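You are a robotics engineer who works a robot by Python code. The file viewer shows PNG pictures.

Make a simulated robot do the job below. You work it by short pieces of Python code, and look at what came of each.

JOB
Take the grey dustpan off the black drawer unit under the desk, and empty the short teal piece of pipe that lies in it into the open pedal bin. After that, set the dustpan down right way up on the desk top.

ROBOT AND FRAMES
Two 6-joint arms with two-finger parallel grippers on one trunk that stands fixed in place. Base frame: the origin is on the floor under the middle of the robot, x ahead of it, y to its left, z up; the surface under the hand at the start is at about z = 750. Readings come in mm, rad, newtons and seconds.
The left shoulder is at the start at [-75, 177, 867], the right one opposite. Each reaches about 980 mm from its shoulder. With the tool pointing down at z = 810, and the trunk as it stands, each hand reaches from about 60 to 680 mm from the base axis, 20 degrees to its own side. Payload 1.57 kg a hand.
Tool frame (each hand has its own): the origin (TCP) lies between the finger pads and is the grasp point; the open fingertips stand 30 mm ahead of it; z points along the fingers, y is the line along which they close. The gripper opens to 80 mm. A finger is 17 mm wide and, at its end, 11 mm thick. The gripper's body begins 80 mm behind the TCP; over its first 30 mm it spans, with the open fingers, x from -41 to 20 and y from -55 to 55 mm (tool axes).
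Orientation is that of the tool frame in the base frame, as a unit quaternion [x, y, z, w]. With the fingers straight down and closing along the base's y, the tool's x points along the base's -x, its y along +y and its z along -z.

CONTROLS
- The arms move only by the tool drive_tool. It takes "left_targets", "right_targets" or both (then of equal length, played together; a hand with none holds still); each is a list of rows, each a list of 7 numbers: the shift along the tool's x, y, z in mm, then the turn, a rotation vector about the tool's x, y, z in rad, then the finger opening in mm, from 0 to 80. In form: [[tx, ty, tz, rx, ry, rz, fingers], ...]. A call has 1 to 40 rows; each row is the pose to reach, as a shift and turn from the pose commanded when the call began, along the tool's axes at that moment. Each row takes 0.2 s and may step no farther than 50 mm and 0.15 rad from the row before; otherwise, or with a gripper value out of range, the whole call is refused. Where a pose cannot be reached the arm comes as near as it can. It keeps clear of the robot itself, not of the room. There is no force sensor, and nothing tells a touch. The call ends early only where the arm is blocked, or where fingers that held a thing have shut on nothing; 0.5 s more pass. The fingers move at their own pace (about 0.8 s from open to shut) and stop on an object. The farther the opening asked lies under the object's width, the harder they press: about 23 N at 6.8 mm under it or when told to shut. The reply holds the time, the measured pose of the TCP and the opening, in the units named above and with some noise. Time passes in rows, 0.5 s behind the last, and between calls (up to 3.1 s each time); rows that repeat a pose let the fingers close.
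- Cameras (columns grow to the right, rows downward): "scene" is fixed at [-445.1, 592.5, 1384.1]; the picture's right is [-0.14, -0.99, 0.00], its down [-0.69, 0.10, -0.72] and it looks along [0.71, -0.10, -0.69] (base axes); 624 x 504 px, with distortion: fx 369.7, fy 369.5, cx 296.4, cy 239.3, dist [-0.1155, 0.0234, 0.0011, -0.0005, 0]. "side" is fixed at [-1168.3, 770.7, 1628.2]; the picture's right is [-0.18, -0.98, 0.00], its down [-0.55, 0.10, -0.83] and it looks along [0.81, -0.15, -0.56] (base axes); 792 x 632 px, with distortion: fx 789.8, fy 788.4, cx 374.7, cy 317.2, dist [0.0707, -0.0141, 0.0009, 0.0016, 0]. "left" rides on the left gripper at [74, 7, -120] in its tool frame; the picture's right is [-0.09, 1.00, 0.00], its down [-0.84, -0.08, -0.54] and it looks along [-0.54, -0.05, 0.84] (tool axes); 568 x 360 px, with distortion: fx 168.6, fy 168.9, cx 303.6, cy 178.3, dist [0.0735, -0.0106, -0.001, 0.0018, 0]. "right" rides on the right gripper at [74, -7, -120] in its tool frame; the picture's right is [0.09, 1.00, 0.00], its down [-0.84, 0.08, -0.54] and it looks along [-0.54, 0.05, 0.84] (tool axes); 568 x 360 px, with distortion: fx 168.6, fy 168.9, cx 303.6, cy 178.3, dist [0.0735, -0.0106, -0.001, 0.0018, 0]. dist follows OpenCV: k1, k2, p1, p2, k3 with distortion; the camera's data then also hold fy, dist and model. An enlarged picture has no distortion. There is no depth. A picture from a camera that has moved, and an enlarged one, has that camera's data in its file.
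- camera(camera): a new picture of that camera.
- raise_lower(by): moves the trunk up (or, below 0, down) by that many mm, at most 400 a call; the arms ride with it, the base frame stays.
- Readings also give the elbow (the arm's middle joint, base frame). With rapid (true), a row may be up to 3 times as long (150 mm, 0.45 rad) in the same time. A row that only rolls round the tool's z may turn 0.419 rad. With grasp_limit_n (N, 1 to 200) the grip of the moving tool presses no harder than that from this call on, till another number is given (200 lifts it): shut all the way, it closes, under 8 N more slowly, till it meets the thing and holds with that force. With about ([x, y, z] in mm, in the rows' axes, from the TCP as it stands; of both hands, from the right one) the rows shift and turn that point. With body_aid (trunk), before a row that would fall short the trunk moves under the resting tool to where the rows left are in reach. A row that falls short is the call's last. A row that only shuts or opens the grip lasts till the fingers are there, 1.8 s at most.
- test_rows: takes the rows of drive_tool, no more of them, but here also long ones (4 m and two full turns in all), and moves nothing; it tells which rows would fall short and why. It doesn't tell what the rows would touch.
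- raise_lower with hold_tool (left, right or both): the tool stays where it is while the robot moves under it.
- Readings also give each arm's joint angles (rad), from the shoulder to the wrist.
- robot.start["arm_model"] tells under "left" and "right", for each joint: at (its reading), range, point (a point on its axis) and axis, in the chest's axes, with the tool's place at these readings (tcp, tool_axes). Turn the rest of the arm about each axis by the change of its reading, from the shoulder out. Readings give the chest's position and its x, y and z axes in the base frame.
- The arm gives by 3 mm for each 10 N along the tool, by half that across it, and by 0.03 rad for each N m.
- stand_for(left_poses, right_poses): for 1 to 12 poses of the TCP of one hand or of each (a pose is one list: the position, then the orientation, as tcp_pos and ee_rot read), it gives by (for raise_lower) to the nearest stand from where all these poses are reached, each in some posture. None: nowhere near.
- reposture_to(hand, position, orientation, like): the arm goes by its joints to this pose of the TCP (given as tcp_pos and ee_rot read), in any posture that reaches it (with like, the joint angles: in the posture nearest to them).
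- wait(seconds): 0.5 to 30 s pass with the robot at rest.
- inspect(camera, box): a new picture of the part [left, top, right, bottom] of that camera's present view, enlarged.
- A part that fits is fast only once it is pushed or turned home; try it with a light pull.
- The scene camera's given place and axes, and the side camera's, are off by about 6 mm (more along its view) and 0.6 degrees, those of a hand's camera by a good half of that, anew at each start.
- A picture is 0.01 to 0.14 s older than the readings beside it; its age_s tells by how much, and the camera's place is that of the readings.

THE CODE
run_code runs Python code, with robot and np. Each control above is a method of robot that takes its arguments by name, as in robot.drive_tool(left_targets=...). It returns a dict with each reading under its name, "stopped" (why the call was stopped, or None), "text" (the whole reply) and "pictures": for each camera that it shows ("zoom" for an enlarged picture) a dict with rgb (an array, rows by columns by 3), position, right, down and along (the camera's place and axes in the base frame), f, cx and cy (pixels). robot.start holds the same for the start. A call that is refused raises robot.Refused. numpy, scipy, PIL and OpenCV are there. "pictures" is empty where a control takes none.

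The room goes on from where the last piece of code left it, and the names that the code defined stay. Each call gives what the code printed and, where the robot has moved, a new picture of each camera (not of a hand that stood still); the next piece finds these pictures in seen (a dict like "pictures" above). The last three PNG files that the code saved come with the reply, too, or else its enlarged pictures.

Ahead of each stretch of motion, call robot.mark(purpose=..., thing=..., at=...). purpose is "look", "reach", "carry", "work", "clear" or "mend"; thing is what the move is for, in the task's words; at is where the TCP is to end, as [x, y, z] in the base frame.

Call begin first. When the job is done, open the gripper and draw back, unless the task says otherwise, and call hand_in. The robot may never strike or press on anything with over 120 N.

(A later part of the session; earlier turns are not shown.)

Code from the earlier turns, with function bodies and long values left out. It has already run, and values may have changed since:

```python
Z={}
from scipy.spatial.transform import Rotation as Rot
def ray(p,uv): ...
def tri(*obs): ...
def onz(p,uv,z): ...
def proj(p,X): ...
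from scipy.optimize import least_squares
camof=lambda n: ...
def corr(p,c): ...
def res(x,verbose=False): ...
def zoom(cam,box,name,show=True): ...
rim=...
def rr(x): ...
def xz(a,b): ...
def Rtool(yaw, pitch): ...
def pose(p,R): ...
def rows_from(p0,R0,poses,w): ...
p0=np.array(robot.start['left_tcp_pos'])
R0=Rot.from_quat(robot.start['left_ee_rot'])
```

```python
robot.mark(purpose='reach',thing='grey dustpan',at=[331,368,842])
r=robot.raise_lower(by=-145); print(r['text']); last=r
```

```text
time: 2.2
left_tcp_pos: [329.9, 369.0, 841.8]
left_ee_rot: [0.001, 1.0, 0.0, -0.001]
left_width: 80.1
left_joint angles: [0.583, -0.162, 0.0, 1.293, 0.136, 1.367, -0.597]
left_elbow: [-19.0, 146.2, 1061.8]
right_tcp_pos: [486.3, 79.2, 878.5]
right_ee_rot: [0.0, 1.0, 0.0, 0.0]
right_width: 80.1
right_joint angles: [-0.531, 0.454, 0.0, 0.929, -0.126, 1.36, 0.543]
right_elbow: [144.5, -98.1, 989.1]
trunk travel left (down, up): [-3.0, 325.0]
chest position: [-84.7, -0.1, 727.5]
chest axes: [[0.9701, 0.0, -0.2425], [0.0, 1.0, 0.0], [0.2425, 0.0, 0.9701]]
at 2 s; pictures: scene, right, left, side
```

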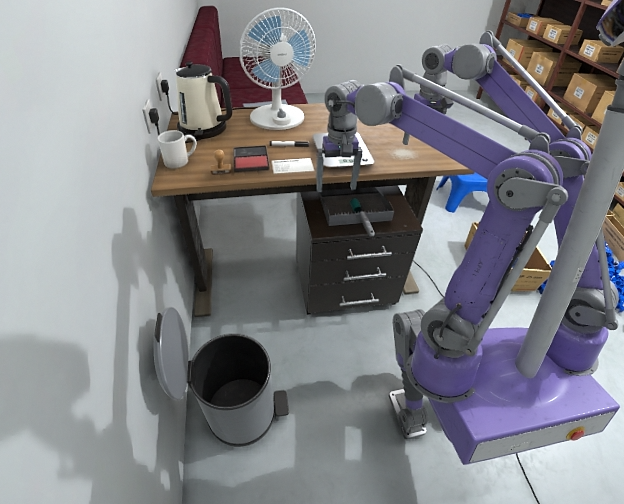

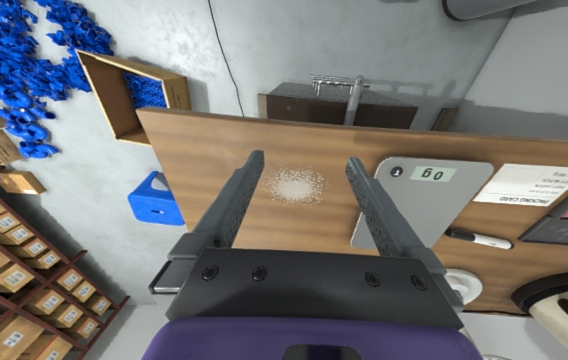

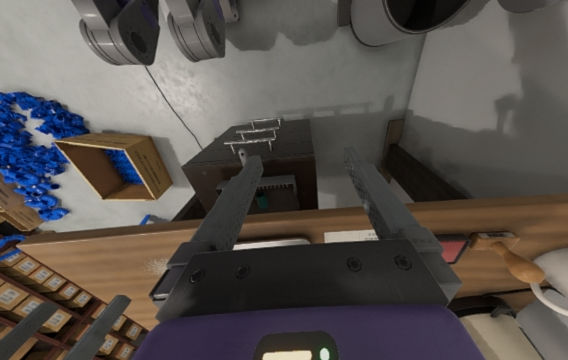

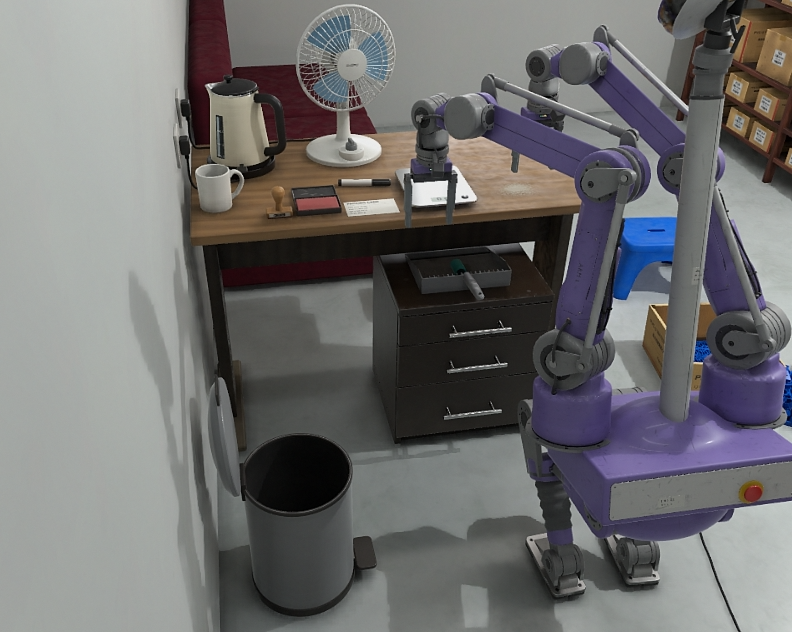

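```python
def upd(r):
    global last; last=r; return r
def ik(p,R,rd=None):
    rd=rd or last
    A=np.array(rd['chest axes']); c=np.array(rd['chest position'])
    M=A@R.as_matrix(); w=A@(np.array(p,float)-c)-220*M[:,2]-np.array([30,176.6,0])
    q1=np.arctan2(w[1],w[0]); rr_=np.hypot(w[0],w[1])-100; z=w[2]; d=np.hypot(rr_,z); a=np.arctan2(rr_,z)
    L1,L2=343.2,316.8
    q2=a-np.arccos(np.clip((L1*L1+d*d-L2*L2)/(2*L1*d),-1,1)); q4=a+np.arccos(np.clip((L2*L2+d*d-L1*L1)/(2*L2*d),-1,1))
    N=Rot.from_euler('z',-q1).as_matrix()@M@Rot.from_euler('y',-np.pi/2).as_matrix()
    e=Rot.from_matrix(N).as_euler('XYX')
    return np.array([q1,q2,q4,-e[0],e[1],-e[2]])
print(ik(last['left_tcp_pos'],Rot.from_quat(last['left_ee_rot'])).round(3).tolist())
PIT=35
G=np.array([498,198.5,534.])
def panpts(p,R):
    # pan outline in base frame, for TCP pose
    Rg=Rtool(0,PIT)
    pts=np.array([[758,320,490],[758,76,490],[544,76,489],[544,320,489],[544,76,540],[544,320,540],[418,198.5,541]])
    return R.apply(Rg.inv().apply(pts-G))+p
def from_wrist(w,R): return np.array(w,float)+220*R.as_matrix()[:,2]
def show(poses):
    for p,R in poses:
        pp=panpts(np.array(p),R)
        print(np.array(p),ik(p,R).round(2).tolist(),'lipL',pp[0],'lipR',pp[1],'bR',pp[2])
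path=[(G,Rtool(0,PIT)),(G+[-30,0,3],Rtool(0,PIT)),(G+[-55,0,8],Rtool(0,PIT)),(G+[-70,0,35],Rtool(0,PIT-4))]
for yaw,w in [(20,[245,215,700]),(40,[260,235,700]),(60,[290,255,700]),(80,[320,270,700]),(100,[345,280,700]),(110,[355,285,700])]:
    R=Rtool(yaw,PIT-4); path.append((from_wrist(w,R),R))
show(path)
p0=np.array(last['left_tcp_pos']);R0=Rot.from_quat(last['left_ee_rot'])
print(robot.test_rows(left_targets=rows_from(p0,R0,[([400,250,680],Rtool(0,55)),([450,198.5,590],Rtool(0,PIT))]+path,60))['text'])
```

```text
[0.584, -0.162, 1.295, 0.136, 1.369, -0.599]
[498.  198.5 534. ] [0.06, 0.41, 2.68, 0.15, 0.37, -0.16] lipL [758. 320. 490.] lipR [758.  76. 490.] bR [544.  76. 489.]
[468.  198.5 537. ] [0.06, 0.37, 2.74, 0.16, 0.37, -0.18] lipL [728. 320. 493.] lipR [728.  76. 493.] bR [514.  76. 492.]
[443.  198.5 542. ] [0.07, 0.34, 2.79, 0.18, 0.37, -0.19] lipL [703. 320. 498.] lipR [703.  76. 498.] bR [489.  76. 497.]
[428.  198.5 569. ] [0.07, 0.26, 2.79, 0.24, 0.31, -0.25] lipL [690.4 320.  543.2] lipR [690.4  76.  543.2] bR [477.   76.  527.3]
[422.2 279.5 586.7] [0.13, 0.18, 2.69, -0.52, 0.36, 0.64] lipL [627.3 483.4 560.9] lipR [710.7 254.1 560.9] bR [510.2 181.2 545. ]
[404.5 356.2 586.7] [0.19, 0.2, 2.65, -0.87, 0.55, 1.11] lipL [527.4 618.  560.9] lipR [684.2 431.1 560.9] bR [520.8 293.9 545. ]
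[384.3 418.3 586.7] [0.23, 0.24, 2.59, -0.99, 0.8, 1.37] lipL [410.3 706.3 560.9] lipR [621.6 584.3 560.9] bR [514.9 399.5 545. ]
[352.7 455.7 586.7] [0.25, 0.29, 2.52, -1.02, 1.08, 1.56] lipL [278.7 735.3 560.9] lipR [519.  692.9 560.9] bR [481.9 482.7 545. ]
[312.3 465.7 586.7] [0.26, 0.32, 2.47, -0.99, 1.37, 1.73] lipL [147.  703.1 560.9] lipR [387.3 745.4 560.9] bR [424.4 535.3 545. ]
[290.5 462.2 586.7] [0.26, 0.34, 2.45, -0.96, 1.52, 1.81] lipL [ 86.6 667.3 560.9] lipR [315.9 750.7 560.9] bR [388.8 550.2 545. ]
every row is in reach
at 2 s; pictures: scene, side
```

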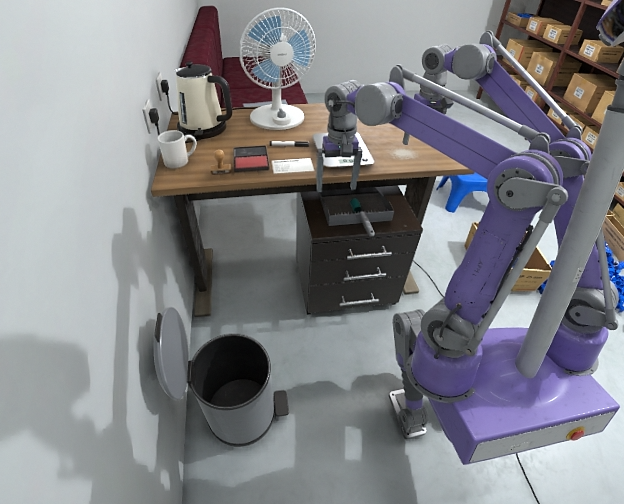

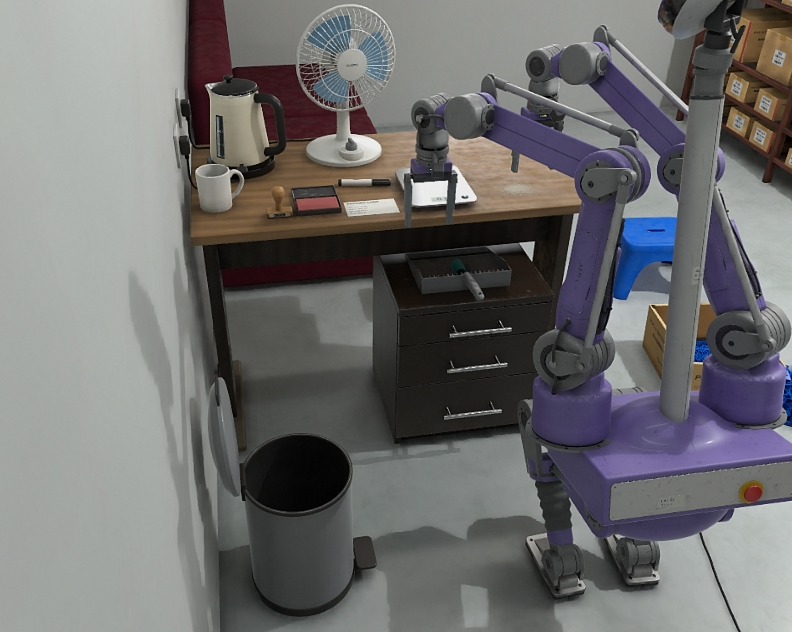

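```python
from scipy.interpolate import PchipInterpolator, CubicSpline
def Rt(yaw,pitch,roll=0.):
    # roll about the pan's own long axis (pan pitch = pitch-PIT); roll>0 lowers the pan's right side
    return Rot.from_euler('z',yaw,degrees=True)*Rot.from_euler('y',pitch-PIT,degrees=True)*Rot.from_euler('x',roll,degrees=True)*Rot.from_euler('y',90+PIT,degrees=True)
def sample(keys,topose,vmax=35,wmax=0.11,ramp=3,n=None):
    keys=np.array(keys,float)
    ps=[topose(k) for k in keys]
    cost=lambda a,b:max(np.linalg.norm(a[0]-b[0])/vmax,(a[1].inv()*b[1]).magnitude()/wmax)
    u=np.concatenate([[0],np.cumsum([cost(a,b) for a,b in zip(ps,ps[1:])])])
    f=PchipInterpolator(u,keys)
    uu=np.linspace(0,u[-1],400); dense=[topose(f(x)) for x in uu]
    s=np.concatenate([[0],np.cumsum([cost(a,b) for a,b in zip(dense,dense[1:])])])
    n=n or int(np.ceil(s[-1]+ramp))
    t=np.linspace(0,n,n*20+1); rp=min(ramp,n/2)
    v=np.sin(np.pi/2*np.clip(np.minimum(t,n-t)/rp,0,1))**2
    S=np.concatenate([[0],np.cumsum((v[1:]+v[:-1])/2)]);S=S/S[-1]*s[-1]
    return [topose(f(np.interp(x,s,uu))) for x in S[20::20]]
tcp_pose=lambda k:(np.array(k[:3]),Rt(*k[3:6]))
cmd={'left':(np.array(last['left_tcp_pos']),Rot.from_quat(last['left_ee_rot'])),'right':(np.array(last['right_tcp_pos']),Rot.from_quat(last['right_ee_rot']))}
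def go(poses,w,rposes=None,test=False,**kw):
    a={'left_targets':rows_from(*cmd['left'],poses,w)}
    if rposes: a['right_targets']=rows_from(*cmd['right'],rposes,80)
    if test: return robot.test_rows(**a)['text']
    r=upd(robot.drive_tool(**a,**kw))
    cmd['left']=poses[-1]
    if rposes: cmd['right']=rposes[-1]
    print(r['text']); print('aim',poses[-1][0],poses[-1][1].as_quat().round(3).tolist())
    return r
PRE=G-60*Rtool(0,PIT).as_matrix()[:,2]
poses=sample([[330,369,842,0,90,0],[355,270,715,0,60,0],[405,203,603,0,39,0],list(PRE)+[0,PIT,0]],tcp_pose)
print(len(poses)); show(poses)
ws=np.linspace(80,52,len(poses))
t=go(poses,ws,test=True);print(t)
if t.startswith('every'):
    robot.mark(purpose='reach',thing='grey dustpan',at=G.tolist())
    go(poses,ws)
    zoom('left',[210,90,400,260],'l3')
    zoom('scene',[310,170,420,260],'c7')
    zoom('side',[400,220,540,330],'s8')
```

```text
14
[330.1 367.3 840. ] [0.58, -0.17, 1.3, 0.14, 1.36, -0.6] lipL [445.3 488.8 602.9] lipR [445.3 244.8 602.9] bR [320.2 244.8 776.5]
[331.  357.2 828.6] [0.57, -0.21, 1.34, 0.17, 1.31, -0.59] lipL [458.5 478.7 597.7] lipR [458.5 234.7 597.7] bR [324.4 234.7 764.5]
[333.7 339.  806.9] [0.54, -0.29, 1.41, 0.22, 1.23, -0.58] lipL [482.6 460.5 589.3] lipR [482.6 216.5 589.3] bR [333.3 216.5 742.6]
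[338.2 319.1 782.3] [0.5, -0.35, 1.49, 0.26, 1.13, -0.56] lipL [509.1 440.6 581.4] lipR [509.1 196.6 581.4] bR [344.5 196.6 718.2]
[344.1 299.4 756.4] [0.45, -0.41, 1.58, 0.3, 1.03, -0.54] lipL [535.  420.9 574.5] lipR [535.  176.9 574.5] bR [357.  176.9 693.4]
[350.9 280.3 730. ] [0.4, -0.44, 1.69, 0.32, 0.92, -0.51] lipL [559.3 401.8 568.4] lipR [559.3 157.8 568.4] bR [370.2 157.8 668.6]
[358.3 261.9 703.3] [0.33, -0.44, 1.81, 0.33, 0.82, -0.47] lipL [581.6 383.4 562.9] lipR [581.6 139.4 562.9] bR [383.6 139.4 644.1]
[366.9 243.2 677.1] [0.26, -0.41, 1.95, 0.32, 0.71, -0.41] lipL [602.3 364.7 558.3] lipR [602.3 120.7 558.3] bR [397.6 120.7 620.6]
[377.4 225.3 651. ] [0.19, -0.33, 2.12, 0.28, 0.6, -0.34] lipL [622.5 346.8 553.7] lipR [622.5 102.8 553.7] bR [413.  102.8 597.4]
[390.8 210.4 624.5] [0.13, -0.19, 2.33, 0.23, 0.51, -0.27] lipL [643.1 331.9 547.9] lipR [643.1  87.9 547.9] bR [430.7  87.9 574.1]
[409.1 202.1 598.1] [0.09, -0.01, 2.52, 0.2, 0.43, -0.22] lipL [666.1 323.6 539. ] lipR [666.1  79.6 539. ] bR [452.4  79.6 550.5]
[432.5 199.1 579. ] [0.07, 0.14, 2.63, 0.18, 0.39, -0.2] lipL [691.6 320.6 530.3] lipR [691.6  76.6 530.3] bR [477.6  76.6 533.2]
[446.4 198.5 569.9] [0.07, 0.21, 2.66, 0.18, 0.37, -0.19] lipL [706.3 320.  525.3] lipR [706.3  76.  525.3] bR [492.3  76.  524.8]
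[448.9 198.5 568.4] [0.07, 0.22, 2.66, 0.18, 0.37, -0.19] lipL [708.9 320.  524.4] lipR [708.9  76.  524.4] bR [494.9  76.  523.4]
every row is in reach
time: 5.6
left_tcp_pos: [450.8, 199.2, 569.9]
left_ee_rot: [-0.002, 0.887, 0.001, 0.462]
left_width: 51.0
left_joint angles: [0.066, 0.22, 0.0, 2.653, 0.161, 0.372, -0.171]
left_elbow: [96.4, 180.7, 1027.2]
right_tcp_pos: [486.6, 79.1, 878.2]
right_ee_rot: [0.0, 1.0, 0.0, 0.0]
right_width: 80.1
right_joint angles: [-0.531, 0.454, 0.0, 0.929, -0.126, 1.36, 0.543]
right_elbow: [144.5, -98.1, 989.1]
left joints allow a turn about the tool's z of: [2.793, -3.142]
trunk travel left (down, up): [-3.0, 325.0]
chest position: [-84.6, -0.1, 727.5]
chest axes: [[0.9701, 0.0, -0.2425], [0.0, 1.0, 0.0], [0.2425, 0.0, 0.9701]]
aim [448.9 198.5 568.4] [0.0, 0.887, 0.0, 0.462]
at 6 s; pictures: scene, left, side, l3.png, c7.png, s8.png
```

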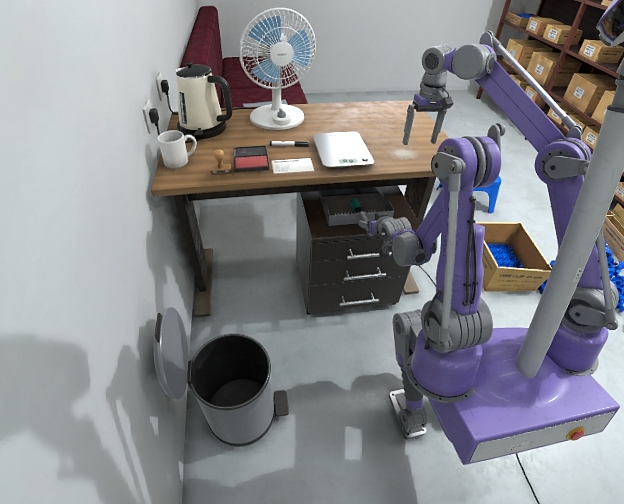

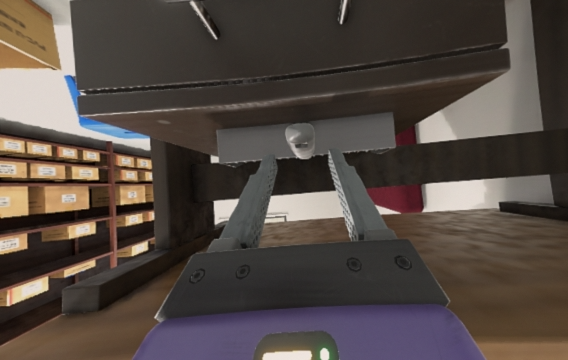

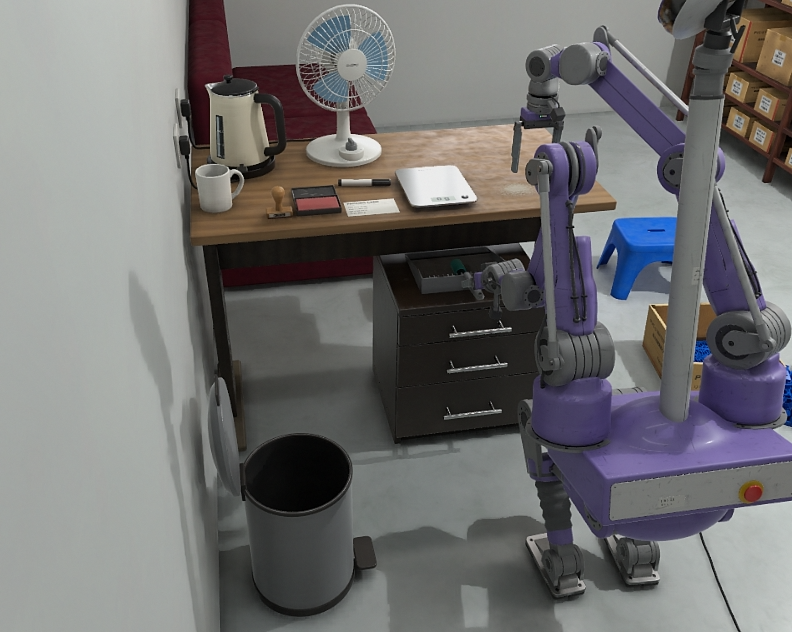

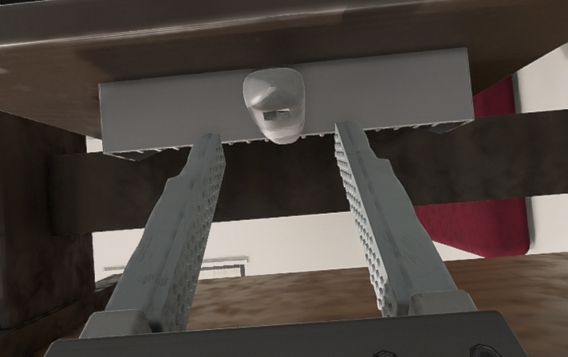

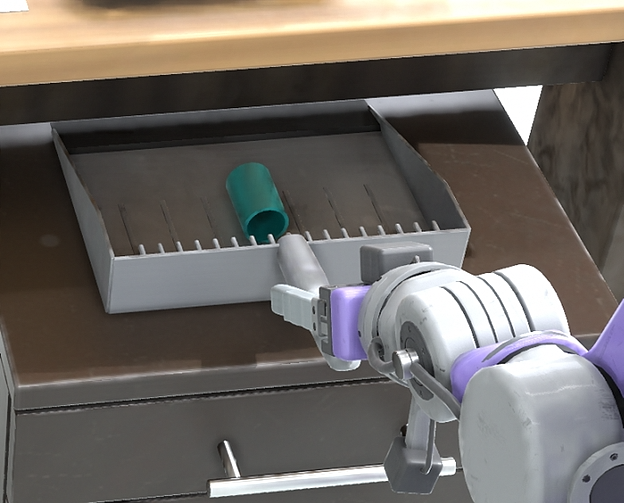

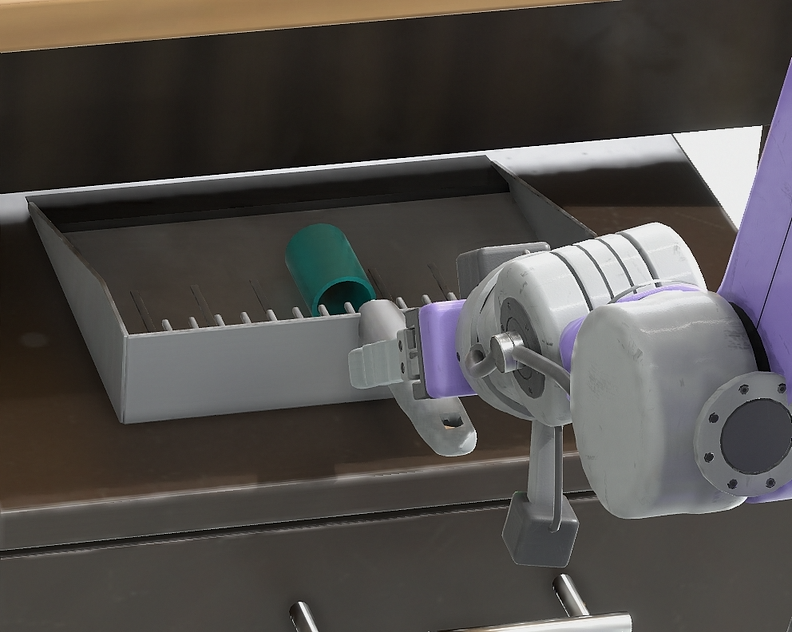

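```python
def onx(p,uv,x):
    o,d=ray(p,uv); return o+d*(x-o[0])/d[0]
print(Z['l3']['position'])
for n,uv,x in [('botR',(98,83),544),('botL',(468,47),544),('topR',(103,152),544),('topL',(473,119),544),('root bottom',(273,68),544),('root side',(243,85),544),('root side',(305,85),544),('tip',(270,91),418),('hole',(276,115),431),('top',(284,144),480),('top',(284,144),460),('str top',(280,212),743),('str bot',(500,113),743)]:
    print(n,onx('l3',uv,x))
print(tri(('l3',(276,115)),('s1',(470,381)),('r1',(313,107))))
for X in ([418,199,541],[460,199,538],[498,199,534],[544,199,530]): print(X,proj('l3',X))
zoom('left',[270,110,335,170],'l4')
```

```text
[309.9 204.3 578.1]
botR [544.   76.  490.9]
botL [544.  320.3 489.5]
topR [544.   76.8 537.7]
topL [544.  319.  536.1]
root bottom [544.  194.2 491.6]
root side [544.  173.6 501. ]
root side [544.  214.2 504.7]
tip [418.  198.2 545.1]
hole [431.  198.9 549.5]
top [480.  199.4 552. ]
top [460.  200.  555.1]
str top [743.  181.  592.9]
str bot [743.  448.1 496. ]
(array([431.1, 198.8, 549.4]), array([0.2, 0.4, 0.6]))
[418, 199, 541] [271.7  77.5]
[460, 199, 538] [278.6 103.8]
[498, 199, 534] [282.  115.1]
[544, 199, 530] [284.7 125.2]
at 6 s; pictures: l4.png
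```

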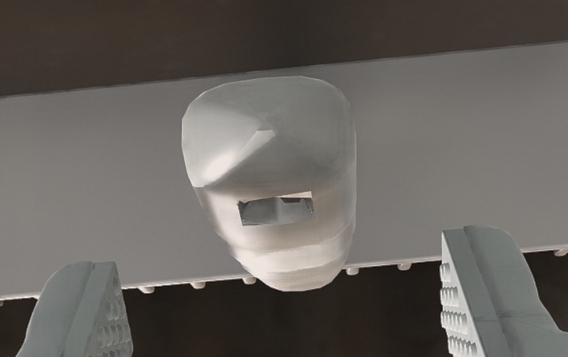

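```python
poses=sample([list(PRE)+[0,PIT,0],list(G+[-1,-0.5,0])+[0,PIT,0]],tcp_pose,vmax=25,ramp=2)
ws=list(np.linspace(50,42,len(poses)))+[0]
poses.append(poses[-1])
robot.mark(purpose='reach',thing='grey dustpan',at=G.tolist())
go(poses,ws)
zoom('left',[170,70,440,260],'l5')
zoom('scene',[310,170,420,260],'c8')
```

```text
time: 7.7
left_tcp_pos: [499.8, 198.8, 535.0]
left_ee_rot: [-0.002, 0.886, 0.001, 0.463]
left_width: 21.9
left_joint angles: [0.056, 0.407, 0.0, 2.672, 0.136, 0.368, -0.143]
left_elbow: [152.1, 183.4, 994.3]
right_tcp_pos: [486.6, 79.1, 878.2]
right_ee_rot: [0.0, 1.0, 0.0, 0.0]
right_width: 80.1
right_joint angles: [-0.531, 0.454, 0.0, 0.929, -0.126, 1.36, 0.543]
right_elbow: [143.7, -101.2, 990.7]
left joints allow a turn about the tool's z of: [2.793, -3.142]
trunk travel left (down, up): [-3.0, 325.0]
chest position: [-84.6, -0.1, 727.5]
chest axes: [[0.9701, 0.0, -0.2425], [0.0, 1.0, 0.0], [0.2425, 0.0, 0.9701]]
aim [497. 198. 534.] [0.0, 0.887, 0.0, 0.462]
at 8 s; pictures: scene, left, side, l5.png, c8.png
```

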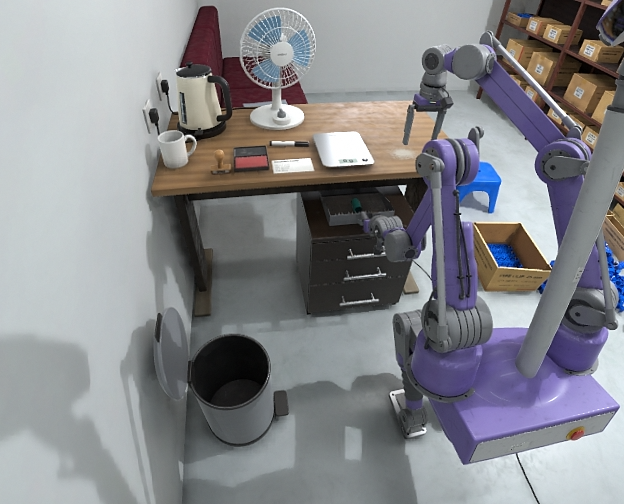

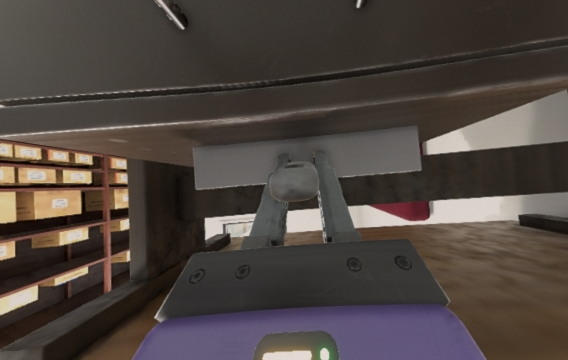

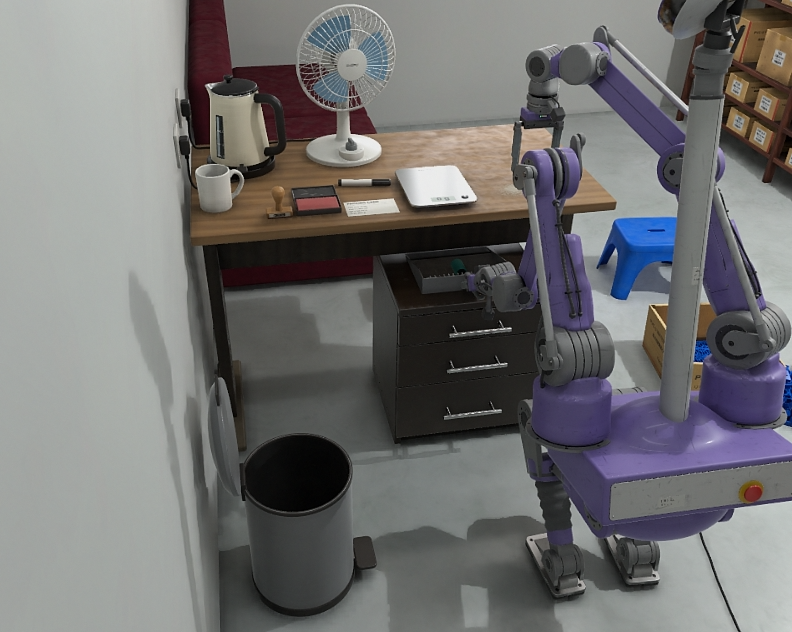

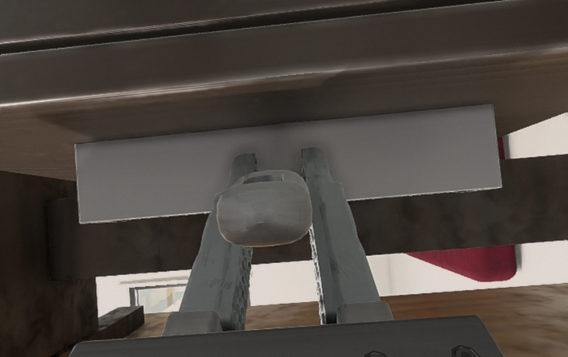

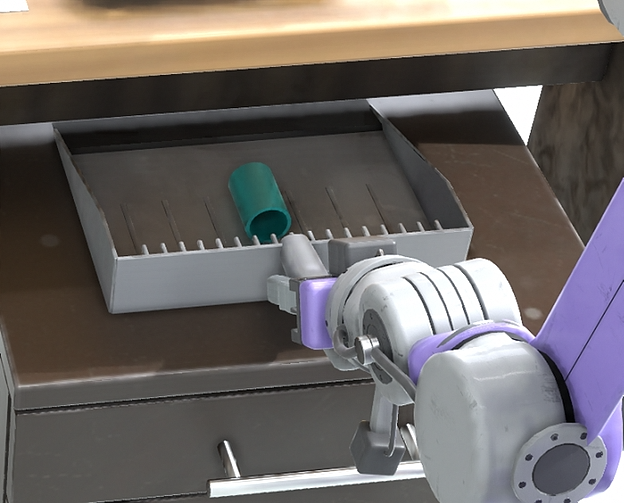

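```python
G=np.array([497,198,534.])
K1=[list(G)+[0,35,0],[470,198,536.5,0,35,0],[445,198,544,0,34,0],[430,200,570,0,29,0]]
poses=sample(K1,tcp_pose,vmax=16,ramp=3)
show(poses)
robot.mark(purpose='carry',thing='grey dustpan',at=K1[-1][:3])
go(poses,0)
zoom('left',[170,70,440,260],'l6')
zoom('scene',[310,170,420,260],'c9')
```

```text
[495.8 198.  534. ] [0.06, 0.4, 2.68, 0.15, 0.37, -0.16] lipL [756.8 320.  490. ] lipR [756.8  76.  490. ] bR [542.8  76.  489. ]
[488.8 198.  534.3] [0.06, 0.4, 2.7, 0.15, 0.37, -0.16] lipL [749.8 320.  490.3] lipR [749.8  76.  490.3] bR [535.8  76.  489.3]
[476.  198.  535.7] [0.06, 0.38, 2.73, 0.16, 0.37, -0.17] lipL [737.  320.  491.7] lipR [737.   76.  491.7] bR [523.   76.  490.7]
[462.2 198.  537.9] [0.06, 0.37, 2.76, 0.16, 0.37, -0.18] lipL [723.3 320.  494.4] lipR [723.3  76.  494.4] bR [509.3  76.  493. ]
[448.8 198.  542. ] [0.07, 0.35, 2.79, 0.18, 0.36, -0.19] lipL [710.3 320.  501.2] lipR [710.3  76.  501.2] bR [496.3  76.  497.6]
[438.1 198.3 550.8] [0.07, 0.32, 2.81, 0.2, 0.33, -0.21] lipL [700.6 320.3 516.9] lipR [700.6  76.3 516.9] bR [486.8  76.3 507.7]
[432.3 199.3 562.1] [0.08, 0.3, 2.82, 0.25, 0.3, -0.26] lipL [695.9 321.3 538.4] lipR [695.9  77.3 538.4] bR [482.6  77.3 520.9]
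[430.3 199.9 568.8] [0.08, 0.29, 2.82, 0.28, 0.28, -0.29] lipL [694.4 321.9 551.3] lipR [694.4  77.9 551.3] bR [481.5  77.9 528.8]
[430. 200. 570.] [0.08, 0.28, 2.82, 0.29, 0.27, -0.3] lipL [694.2 322.  553.5] lipR [694.2  78.  553.5] bR [481.4  78.  530.2]
time: 9.9
left_tcp_pos: [431.2, 200.3, 570.1]
left_ee_rot: [-0.001, 0.862, -0.001, 0.507]
left_width: 21.9
left_joint angles: [0.079, 0.283, 0.0, 2.815, 0.284, 0.272, -0.291]
left_elbow: [117.0, 183.8, 1016.1]
right_tcp_pos: [486.8, 79.2, 878.0]
right_ee_rot: [0.0, 1.0, 0.0, 0.0]
right_width: 80.1
right_joint angles: [-0.531, 0.454, 0.0, 0.929, -0.126, 1.36, 0.543]
right_elbow: [143.7, -101.2, 990.7]
left joints allow a turn about the tool's z of: [2.793, -3.316]
trunk travel left (down, up): [-3.0, 325.0]
chest position: [-84.4, -0.0, 727.5]
chest axes: [[0.9701, 0.0, -0.2428], [0.0, 1.0, -0.0001], [0.2428, 0.0001, 0.9701]]
aim [430. 200. 570.] [0.0, 0.862, 0.0, 0.508]
at 10 s; pictures: scene, left, side, l6.png, c9.png
```

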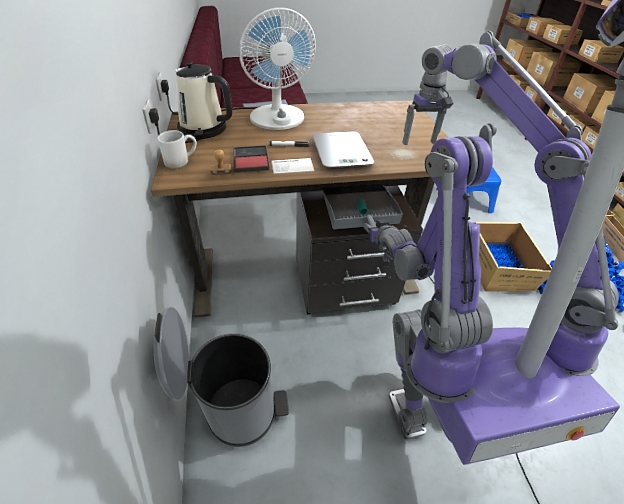

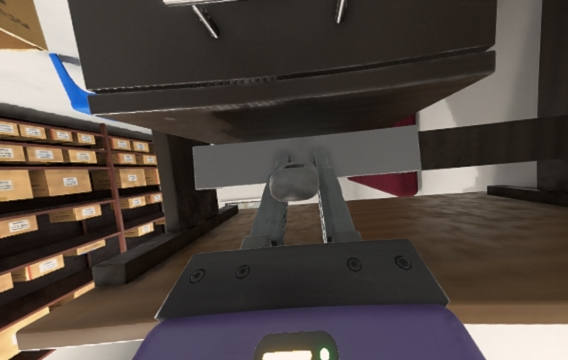

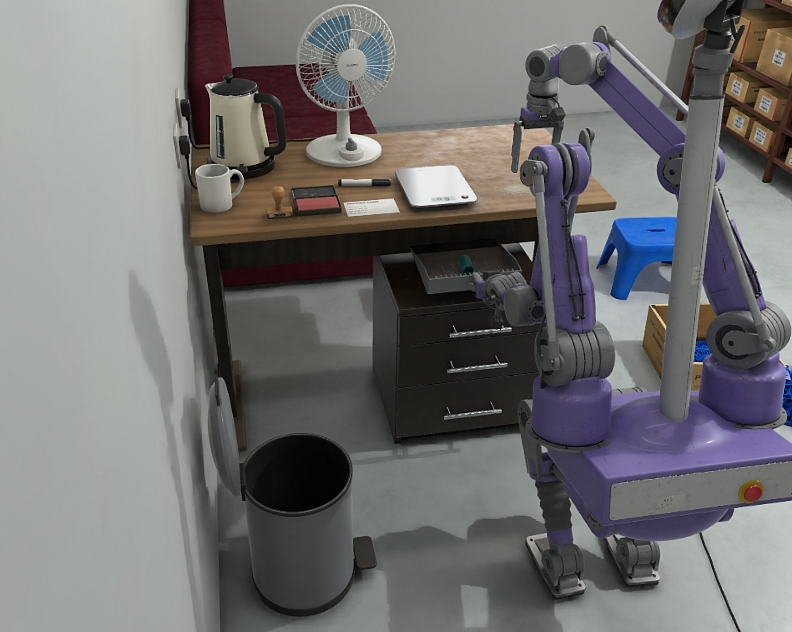

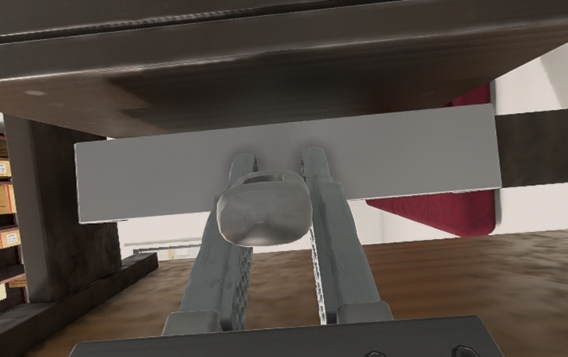

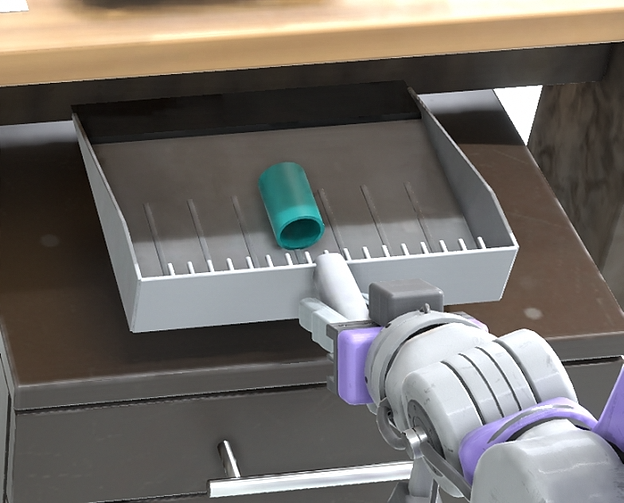

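```python
def wrist_pose(k):
    R=Rt(*k[3:6]); return (from_wrist(k[:3],R),R)
def lip_pose(k,off=90):
    R=Rt(*k[3:6]); a=Rtool(0,PIT).inv().apply(np.array([758,198+off,490])-G)
    return (np.array(k[:3])-R.apply(a),R)
w_of=lambda pr:pr[0]-220*pr[1].as_matrix()[:,2]
w0=w_of(cmd['left']); we=w_of(lip_pose([111,669,520,105,28,-6])); print(w0,we)
K2=[list(w0)+[0,29,0],[243,215,690,20,28,0],[258,235,694,40,28,0],[285,255,694,60,28,-1],[310,268,682,80,28,-4],list(we)+[105,28,-6]]
poses=sample(K2,wrist_pose,vmax=28,wmax=0.10,ramp=4)
show(poses)
t=go(poses,0,test=True);print(t)
if t.startswith('every'):
    robot.mark(purpose='carry',thing='grey dustpan',at=poses[-1][0].round().tolist())
    go(poses,0)
    zoom('scene',[150,240,370,430],'c10')
    zoom('side',[200,320,470,540],'s9')
```

```text
[237.6 200.  676.7] [299.3 243.5 643.6]
[430.  201.1 570.3] [0.08, 0.28, 2.82, 0.28, 0.27, -0.28] lipL [693.6 324.4 553.9] lipR [694.8  80.4 553.9] bR [482.1  79.3 530.5]
[430.3 208.  572.3] [0.08, 0.27, 2.81, 0.19, 0.26, -0.19] lipL [690.1 339.2 556.5] lipR [698.6  95.3 556.5] bR [486.1  87.9 532.6]
[430.5 223.3 576.4] [0.09, 0.26, 2.79, 0.0, 0.25, 0.02] lipL [681.1 371.4 561.9] lipR [705.7 128.6 561.9] bR [494.3 107.2 536.9]
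[429.9 244.8 581.4] [0.11, 0.24, 2.77, -0.26, 0.26, 0.32] lipL [666.  415.1 568.3] lipR [712.7 175.6 568.3] bR [504.2 135.  542.2]
[427.8 267.4 585.2] [0.12, 0.23, 2.75, -0.5, 0.29, 0.59] lipL [646.5 459.7 573.2] lipR [716.  225.8 573.2] bR [512.5 165.3 546.3]
[423.9 289.8 587.4] [0.13, 0.22, 2.73, -0.68, 0.34, 0.8] lipL [623.1 502.3 575.5] lipR [714.8 276.2 575.5] bR [518.1 196.4 548.4]
[419.4 312.2 588.9] [0.15, 0.22, 2.72, -0.8, 0.39, 0.96] lipL [597.2 542.8 577. ] lipR [710.3 326.6 577. ] bR [522.2 228.2 550. ]
[414.3 334.1 590.1] [0.17, 0.22, 2.7, -0.89, 0.45, 1.08] lipL [569.1 580.8 578.2] lipR [702.4 376.4 578.2] bR [524.7 260.4 551.2]
[408.4 355.  590.7] [0.18, 0.22, 2.69, -0.95, 0.52, 1.17] lipL [538.7 615.4 578.8] lipR [691.1 424.9 578.8] bR [525.3 292.3 551.8]
[402.1 374.6 590.7] [0.2, 0.23, 2.67, -0.99, 0.58, 1.25] lipL [506.7 646.4 578.7] lipR [676.7 471.4 579. ] bR [524.5 323.5 551.9]
[396.3 393.1 590.7] [0.21, 0.24, 2.65, -1.02, 0.65, 1.32] lipL [474.3 673.6 578.2] lipR [660.4 515.8 579.5] bR [523.2 353.8 552.4]
[390.2 409.8 590.7] [0.22, 0.25, 2.63, -1.04, 0.72, 1.38] lipL [441.  696.5 577.5] lipR [641.4 557.3 580.2] bR [520.5 382.7 553.2]
[382.8 424.2 590.7] [0.23, 0.26, 2.62, -1.06, 0.79, 1.44] lipL [405.9 714.4 576.6] lipR [618.7 595.1 581.1] bR [515.3 409.7 554. ]
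[376.3 436.9 589. ] [0.24, 0.28, 2.6, -1.07, 0.87, 1.5] lipL [371.7 727.9 573.4] lipR [594.8 629.5 581. ] bR [510.  435.  553.9]
[369.6 447.7 585.5] [0.24, 0.3, 2.6, -1.08, 0.94, 1.57] lipL [337.7 736.9 567.9] lipR [569.  660.2 579.6] bR [503.4 458.3 552.5]
[359.1 455.6 581.1] [0.25, 0.33, 2.6, -1.08, 1.01, 1.63] lipL [300.2 740.3 561.5] lipR [537.6 686.  577.1] bR [491.9 478.7 550. ]
[342.7 459.3 576.1] [0.24, 0.35, 2.62, -1.08, 1.09, 1.68] lipL [257.  737.  555.2] lipR [498.3 705.7 573.5] bR [472.9 494.9 546.4]
[324.7 458.8 569.4] [0.24, 0.37, 2.64, -1.08, 1.18, 1.74] lipL [213.  727.1 547.4] lipR [456. 719. 568.] bR [451.2 506.8 540.9]
[305.3 454.3 561. ] [0.22, 0.4, 2.68, -1.07, 1.27, 1.79] lipL [168.6 710.7 538. ] lipR [411.1 725.9 560.6] bR [426.9 514.2 533.5]
[285.1 446.4 551.7] [0.21, 0.43, 2.72, -1.06, 1.36, 1.85] lipL [125.7 689.2 528. ] lipR [365.6 726.5 552.1] bR [400.9 517.2 525. ]
[269.8 438.8 544.6] [0.19, 0.45, 2.75, -1.06, 1.43, 1.89] lipL [ 95.3 671.1 520.5] lipR [332.3 723.5 545.5] bR [380.9 516.8 518.4]
[262.8 435.1 541.5] [0.18, 0.46, 2.77, -1.05, 1.46, 1.9] lipL [ 82.2 662.5 517.2] lipR [317.7 721.3 542.5] bR [371.8 516.1 515.4]
[261.7 434.5 541. ] [0.18, 0.46, 2.77, -1.05, 1.46, 1.91] lipL [ 80.2 661.2 516.7] lipR [315.4 721.  542. ] bR [370.4 515.9 514.9]
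every row is in reach
time: 15.1
left_tcp_pos: [264.0, 435.1, 541.2]
left_ee_rot: [0.695, -0.501, -0.378, -0.351]
left_width: 21.9
left_joint angles: [0.182, 0.468, 0.0, 2.765, -1.051, 1.466, 1.913]
left_elbow: [167.4, 204.2, 979.3]
right_tcp_pos: [486.8, 79.2, 878.1]
right_ee_rot: [0.0, 1.0, 0.0, 0.0]
right_width: 80.1
right_joint angles: [-0.531, 0.454, 0.0, 0.929, -0.126, 1.36, 0.543]
right_elbow: [143.7, -101.2, 990.7]
left joints allow a turn about the tool's z of: [4.887, -1.047]
trunk travel left (down, up): [-3.0, 325.0]
chest position: [-84.5, -0.0, 727.5]
chest axes: [[0.9701, 0.0, -0.2427], [0.0, 1.0, -0.0002], [0.2427, 0.0002, 0.9701]]
aim [261.7 434.5 541. ] [-0.692, 0.504, 0.379, 0.351]
at 15 s; pictures: scene, left, side, c10.png, s9.png
```

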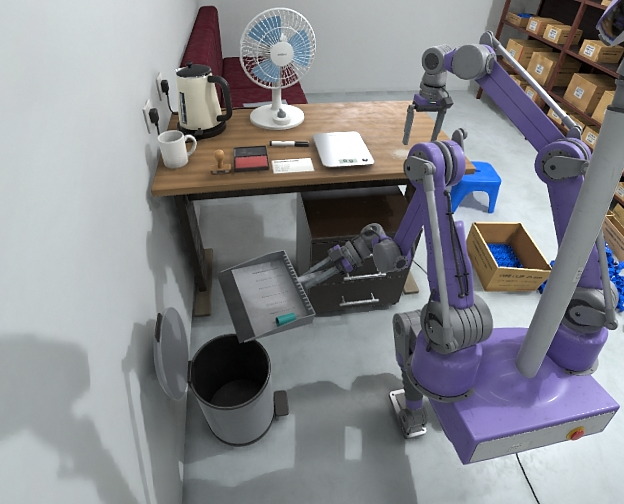

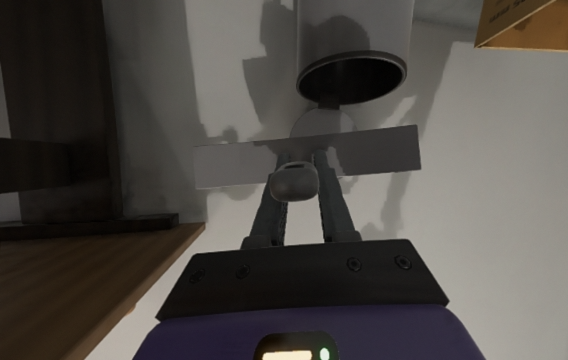

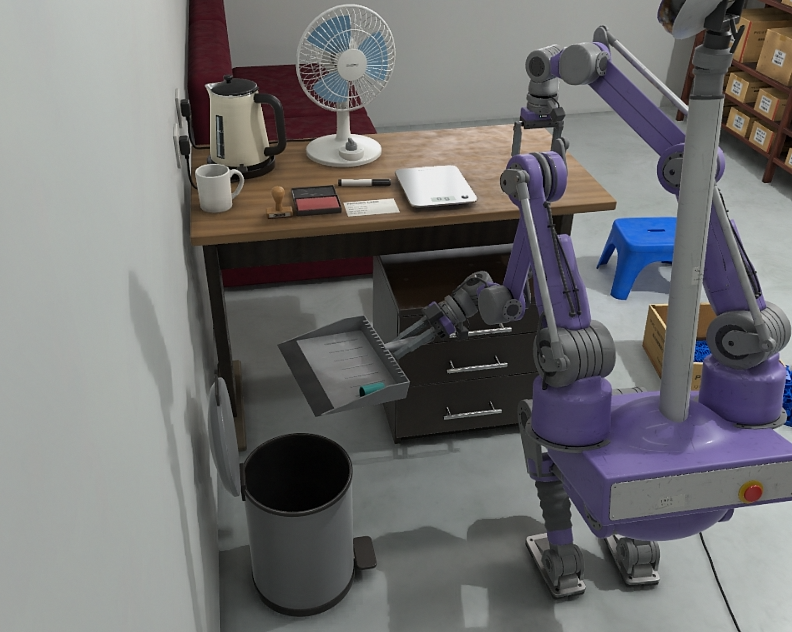

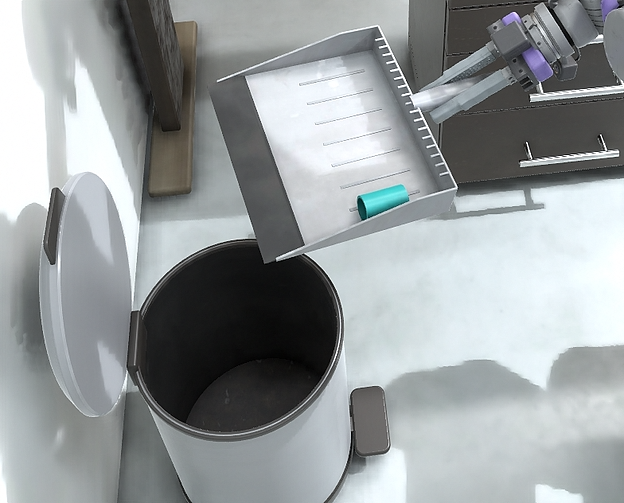

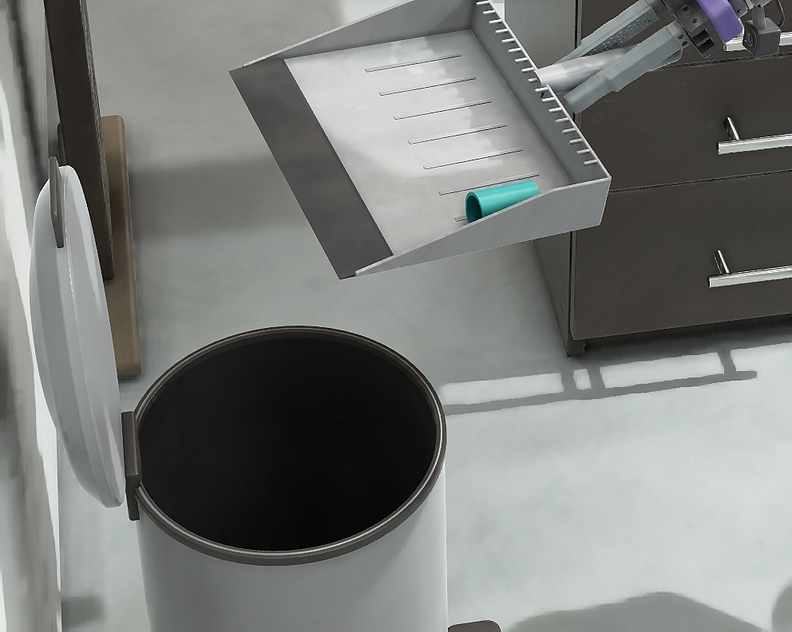

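```python
print('lipL',tri(('s9',(340,279)),('c10',(264,263))),'lipR',tri(('s9',(229,71)),('c10',(208,86))))
print('pipe',tri(('s9',(472,207)),('c10',(362,208))))
Z['lb']=seen['left']
rim['lb']=[(297,80),(407,72),(352,52),(352,105)]
s=least_squares(rr,[100,700,400,120]);print('rim',s.x,s.fun)
a0=cmd['left'][0]+cmd['left'][1].apply(Rtool(0,PIT).inv().apply(np.array([758,198+100,490])-G))
K3=[list(a0)+[105,28,-6],[109,670,440,105,44,-6],[112,672,385,105,58,-7],[112,676,372,105,72,-7],[112,680,370,105,83,-7]]
poses=sample(K3,lambda k:lip_pose(k,100),vmax=25,wmax=0.07,ramp=3)
show(poses); print(go(poses,0,test=True))
```

```text
lipL (array([ 83. , 658.2, 513. ]), array([0.3, 0.3])) lipR (array([313.1, 717.2, 540.9]), array([0.9, 0.9]))
pipe (array([126.9, 551.8, 528.9]), array([1.1, 1.1]))
rim [100.6 703.7 343.1 123.9] [ 0.2 -0.2 -0.7 -0.8  5.3 -1.9 -3.7 -0.5  0.4 -0.  -2.9 -2.  -1.9 -1.8  3.1 -4.6  6.1  5.8]
[261.9 434.7 540.7] [0.18, 0.46, 2.77, -1.05, 1.46, 1.9] lipL [ 80.4 661.2 514.8] lipR [315.5 721.2 540.2] bR [370.6 516.  514.3]
[262.8 436.1 539.2] [0.2, 0.44, 2.75, -1.01, 1.44, 1.89] lipL [ 81.6 661.6 504.2] lipR [316.5 722.4 529.6] bR [371.8 516.5 511.1]
[264.2 439.5 537. ] [0.23, 0.41, 2.71, -0.95, 1.4, 1.87] lipL [ 83.6 662.4 485.5] lipR [318.1 724.7 511. ] bR [373.6 518.1 505.9]
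[265.1 444.2 535.4] [0.27, 0.37, 2.68, -0.87, 1.36, 1.84] lipL [ 85.6 663.1 466. ] lipR [319.7 727.1 491.5] bR [375.1 520.6 501.1]
[265.3 450.  534.5] [0.31, 0.34, 2.64, -0.8, 1.32, 1.8] lipL [ 87.2 663.7 447.7] lipR [320.8 729.4 473. ] bR [376.  524.  497.2]
[264.9 456.8 534.1] [0.36, 0.31, 2.6, -0.72, 1.27, 1.75] lipL [ 88.5 664.2 430.1] lipR [321.6 731.6 455.3] bR [376.2 528.3 494. ]
[263.7 464.7 532.7] [0.41, 0.28, 2.57, -0.63, 1.23, 1.69] lipL [ 89.7 664.5 411.5] lipR [322.2 733.9 437.6] bR [375.9 533.6 490.6]
[262.  473.6 532.6] [0.47, 0.26, 2.54, -0.54, 1.2, 1.62] lipL [ 90.7 664.8 394.7] lipR [322.4 736.4 421.9] bR [375.1 540.1 489. ]
[259.6 483.8 537.2] [0.53, 0.23, 2.49, -0.45, 1.17, 1.54] lipL [ 91.2 665.3 383.5] lipR [322.2 738.9 410.9] bR [373.6 547.5 491.7]
[256.8 495.2 546.4] [0.6, 0.2, 2.43, -0.35, 1.16, 1.45] lipL [ 91.2 666.  378. ] lipR [321.7 741.4 404.6] bR [371.6 555.8 498.8]
[253.7 507.7 556. ] [0.67, 0.18, 2.37, -0.24, 1.15, 1.35] lipL [ 91.3 666.9 373.8] lipR [321.3 744.1 399.5] bR [369.4 565.2 506.6]
[250.4 521.3 566.2] [0.74, 0.17, 2.31, -0.14, 1.17, 1.25] lipL [ 91.3 668.  371. ] lipR [320.9 746.8 395.6] bR [366.9 575.4 515.1]
[246.9 535.8 576.9] [0.81, 0.17, 2.25, -0.05, 1.19, 1.16] lipL [ 91.3 669.1 369.6] lipR [320.5 749.6 392.9] bR [364.3 586.5 524.4]
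[243.1 551.2 587.1] [0.88, 0.19, 2.2, 0.04, 1.23, 1.07] lipL [ 91.4 670.4 368.7] lipR [320.1 752.3 390.7] bR [361.5 598.3 533.5]
[239.5 565.9 595.9] [0.94, 0.21, 2.16, 0.11, 1.27, 1.0] lipL [ 91.4 671.6 368.2] lipR [319.8 754.8 389. ] bR [358.8 609.8 541.5]
[237.5 574.2 600.5] [0.97, 0.23, 2.14, 0.15, 1.29, 0.96] lipL [ 91.4 672.3 368.2] lipR [319.7 756.2 388.2] bR [357.3 616.3 545.7]
[237.2 575.7 601.3] [0.97, 0.23, 2.13, 0.15, 1.3, 0.95] lipL [ 91.4 672.4 368.2] lipR [319.6 756.5 388.1] bR [357.  617.5 546.5]
every row is in reach
at 15 s; pictures: scene, side
```

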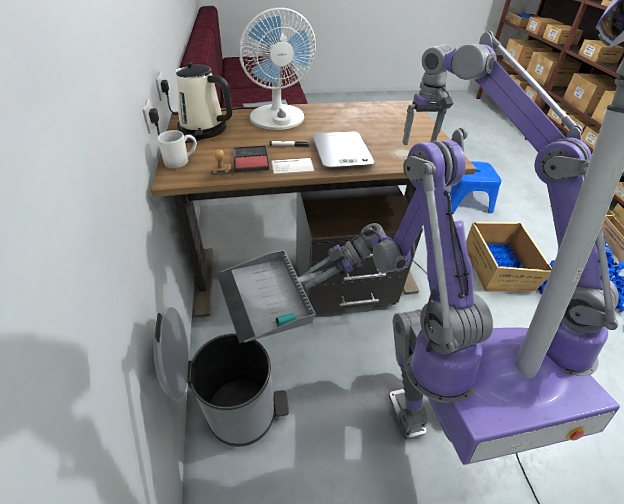

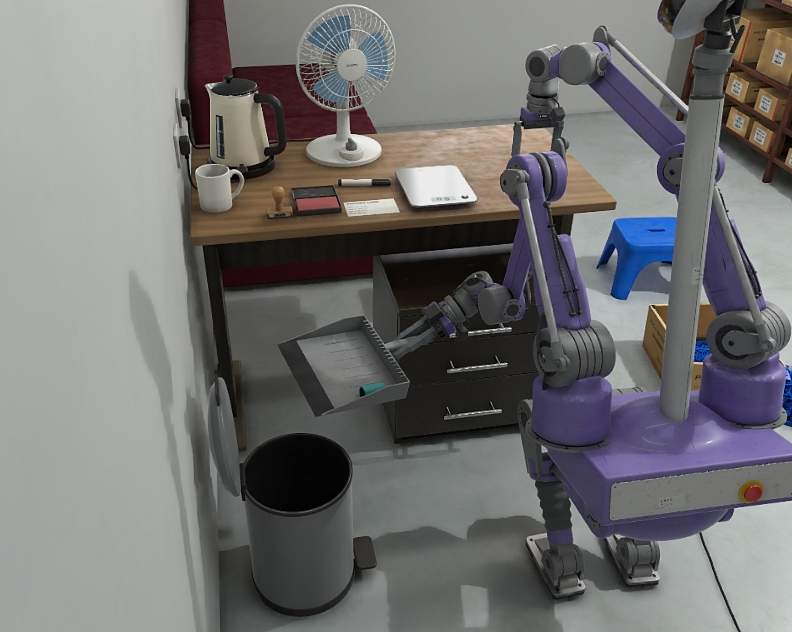

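```python
K3=[list(a0)+[105,28,-6],[107,670,440,105,43,-6],[109,672,385,105,56,-7],[109,676,374,105,72,-7],[109,680,372,105,83,-7]]
poses=sample(K3,lambda k:lip_pose(k,100),vmax=25,wmax=0.07,ramp=3)
robot.mark(purpose='work',thing='short teal piece of pipe into the pedal bin',at=poses[-1][0].round().tolist())
go(poses,0)
zoom('scene',[150,240,370,430],'c11')
zoom('side',[200,320,470,540],'s10x')
```

```text
time: 19.0
left_tcp_pos: [234.5, 575.2, 603.6]
left_ee_rot: [0.819, -0.569, -0.026, -0.068]
left_width: 21.9
left_joint angles: [0.972, 0.222, 0.0, 2.129, 0.152, 1.297, 0.953]
left_elbow: [64.9, 236.2, 1034.9]
right_tcp_pos: [486.6, 79.2, 878.2]
right_ee_rot: [0.0, 1.0, 0.0, 0.0]
right_width: 80.1
right_joint angles: [-0.531, 0.454, 0.0, 0.929, -0.126, 1.36, 0.543]
right_elbow: [143.7, -101.2, 990.7]
left joints allow a turn about the tool's z of: [3.84, -1.92]
trunk travel left (down, up): [-3.0, 325.0]
chest position: [-84.6, -0.0, 727.5]
chest axes: [[0.9701, 0.0, -0.2425], [0.0, 1.0, -0.0001], [0.2425, 0.0001, 0.9701]]
aim [234.2 575.7 603.3] [-0.819, 0.569, 0.025, 0.067]
at 19 s; pictures: scene, left, side, c11.png, s10x.png
```

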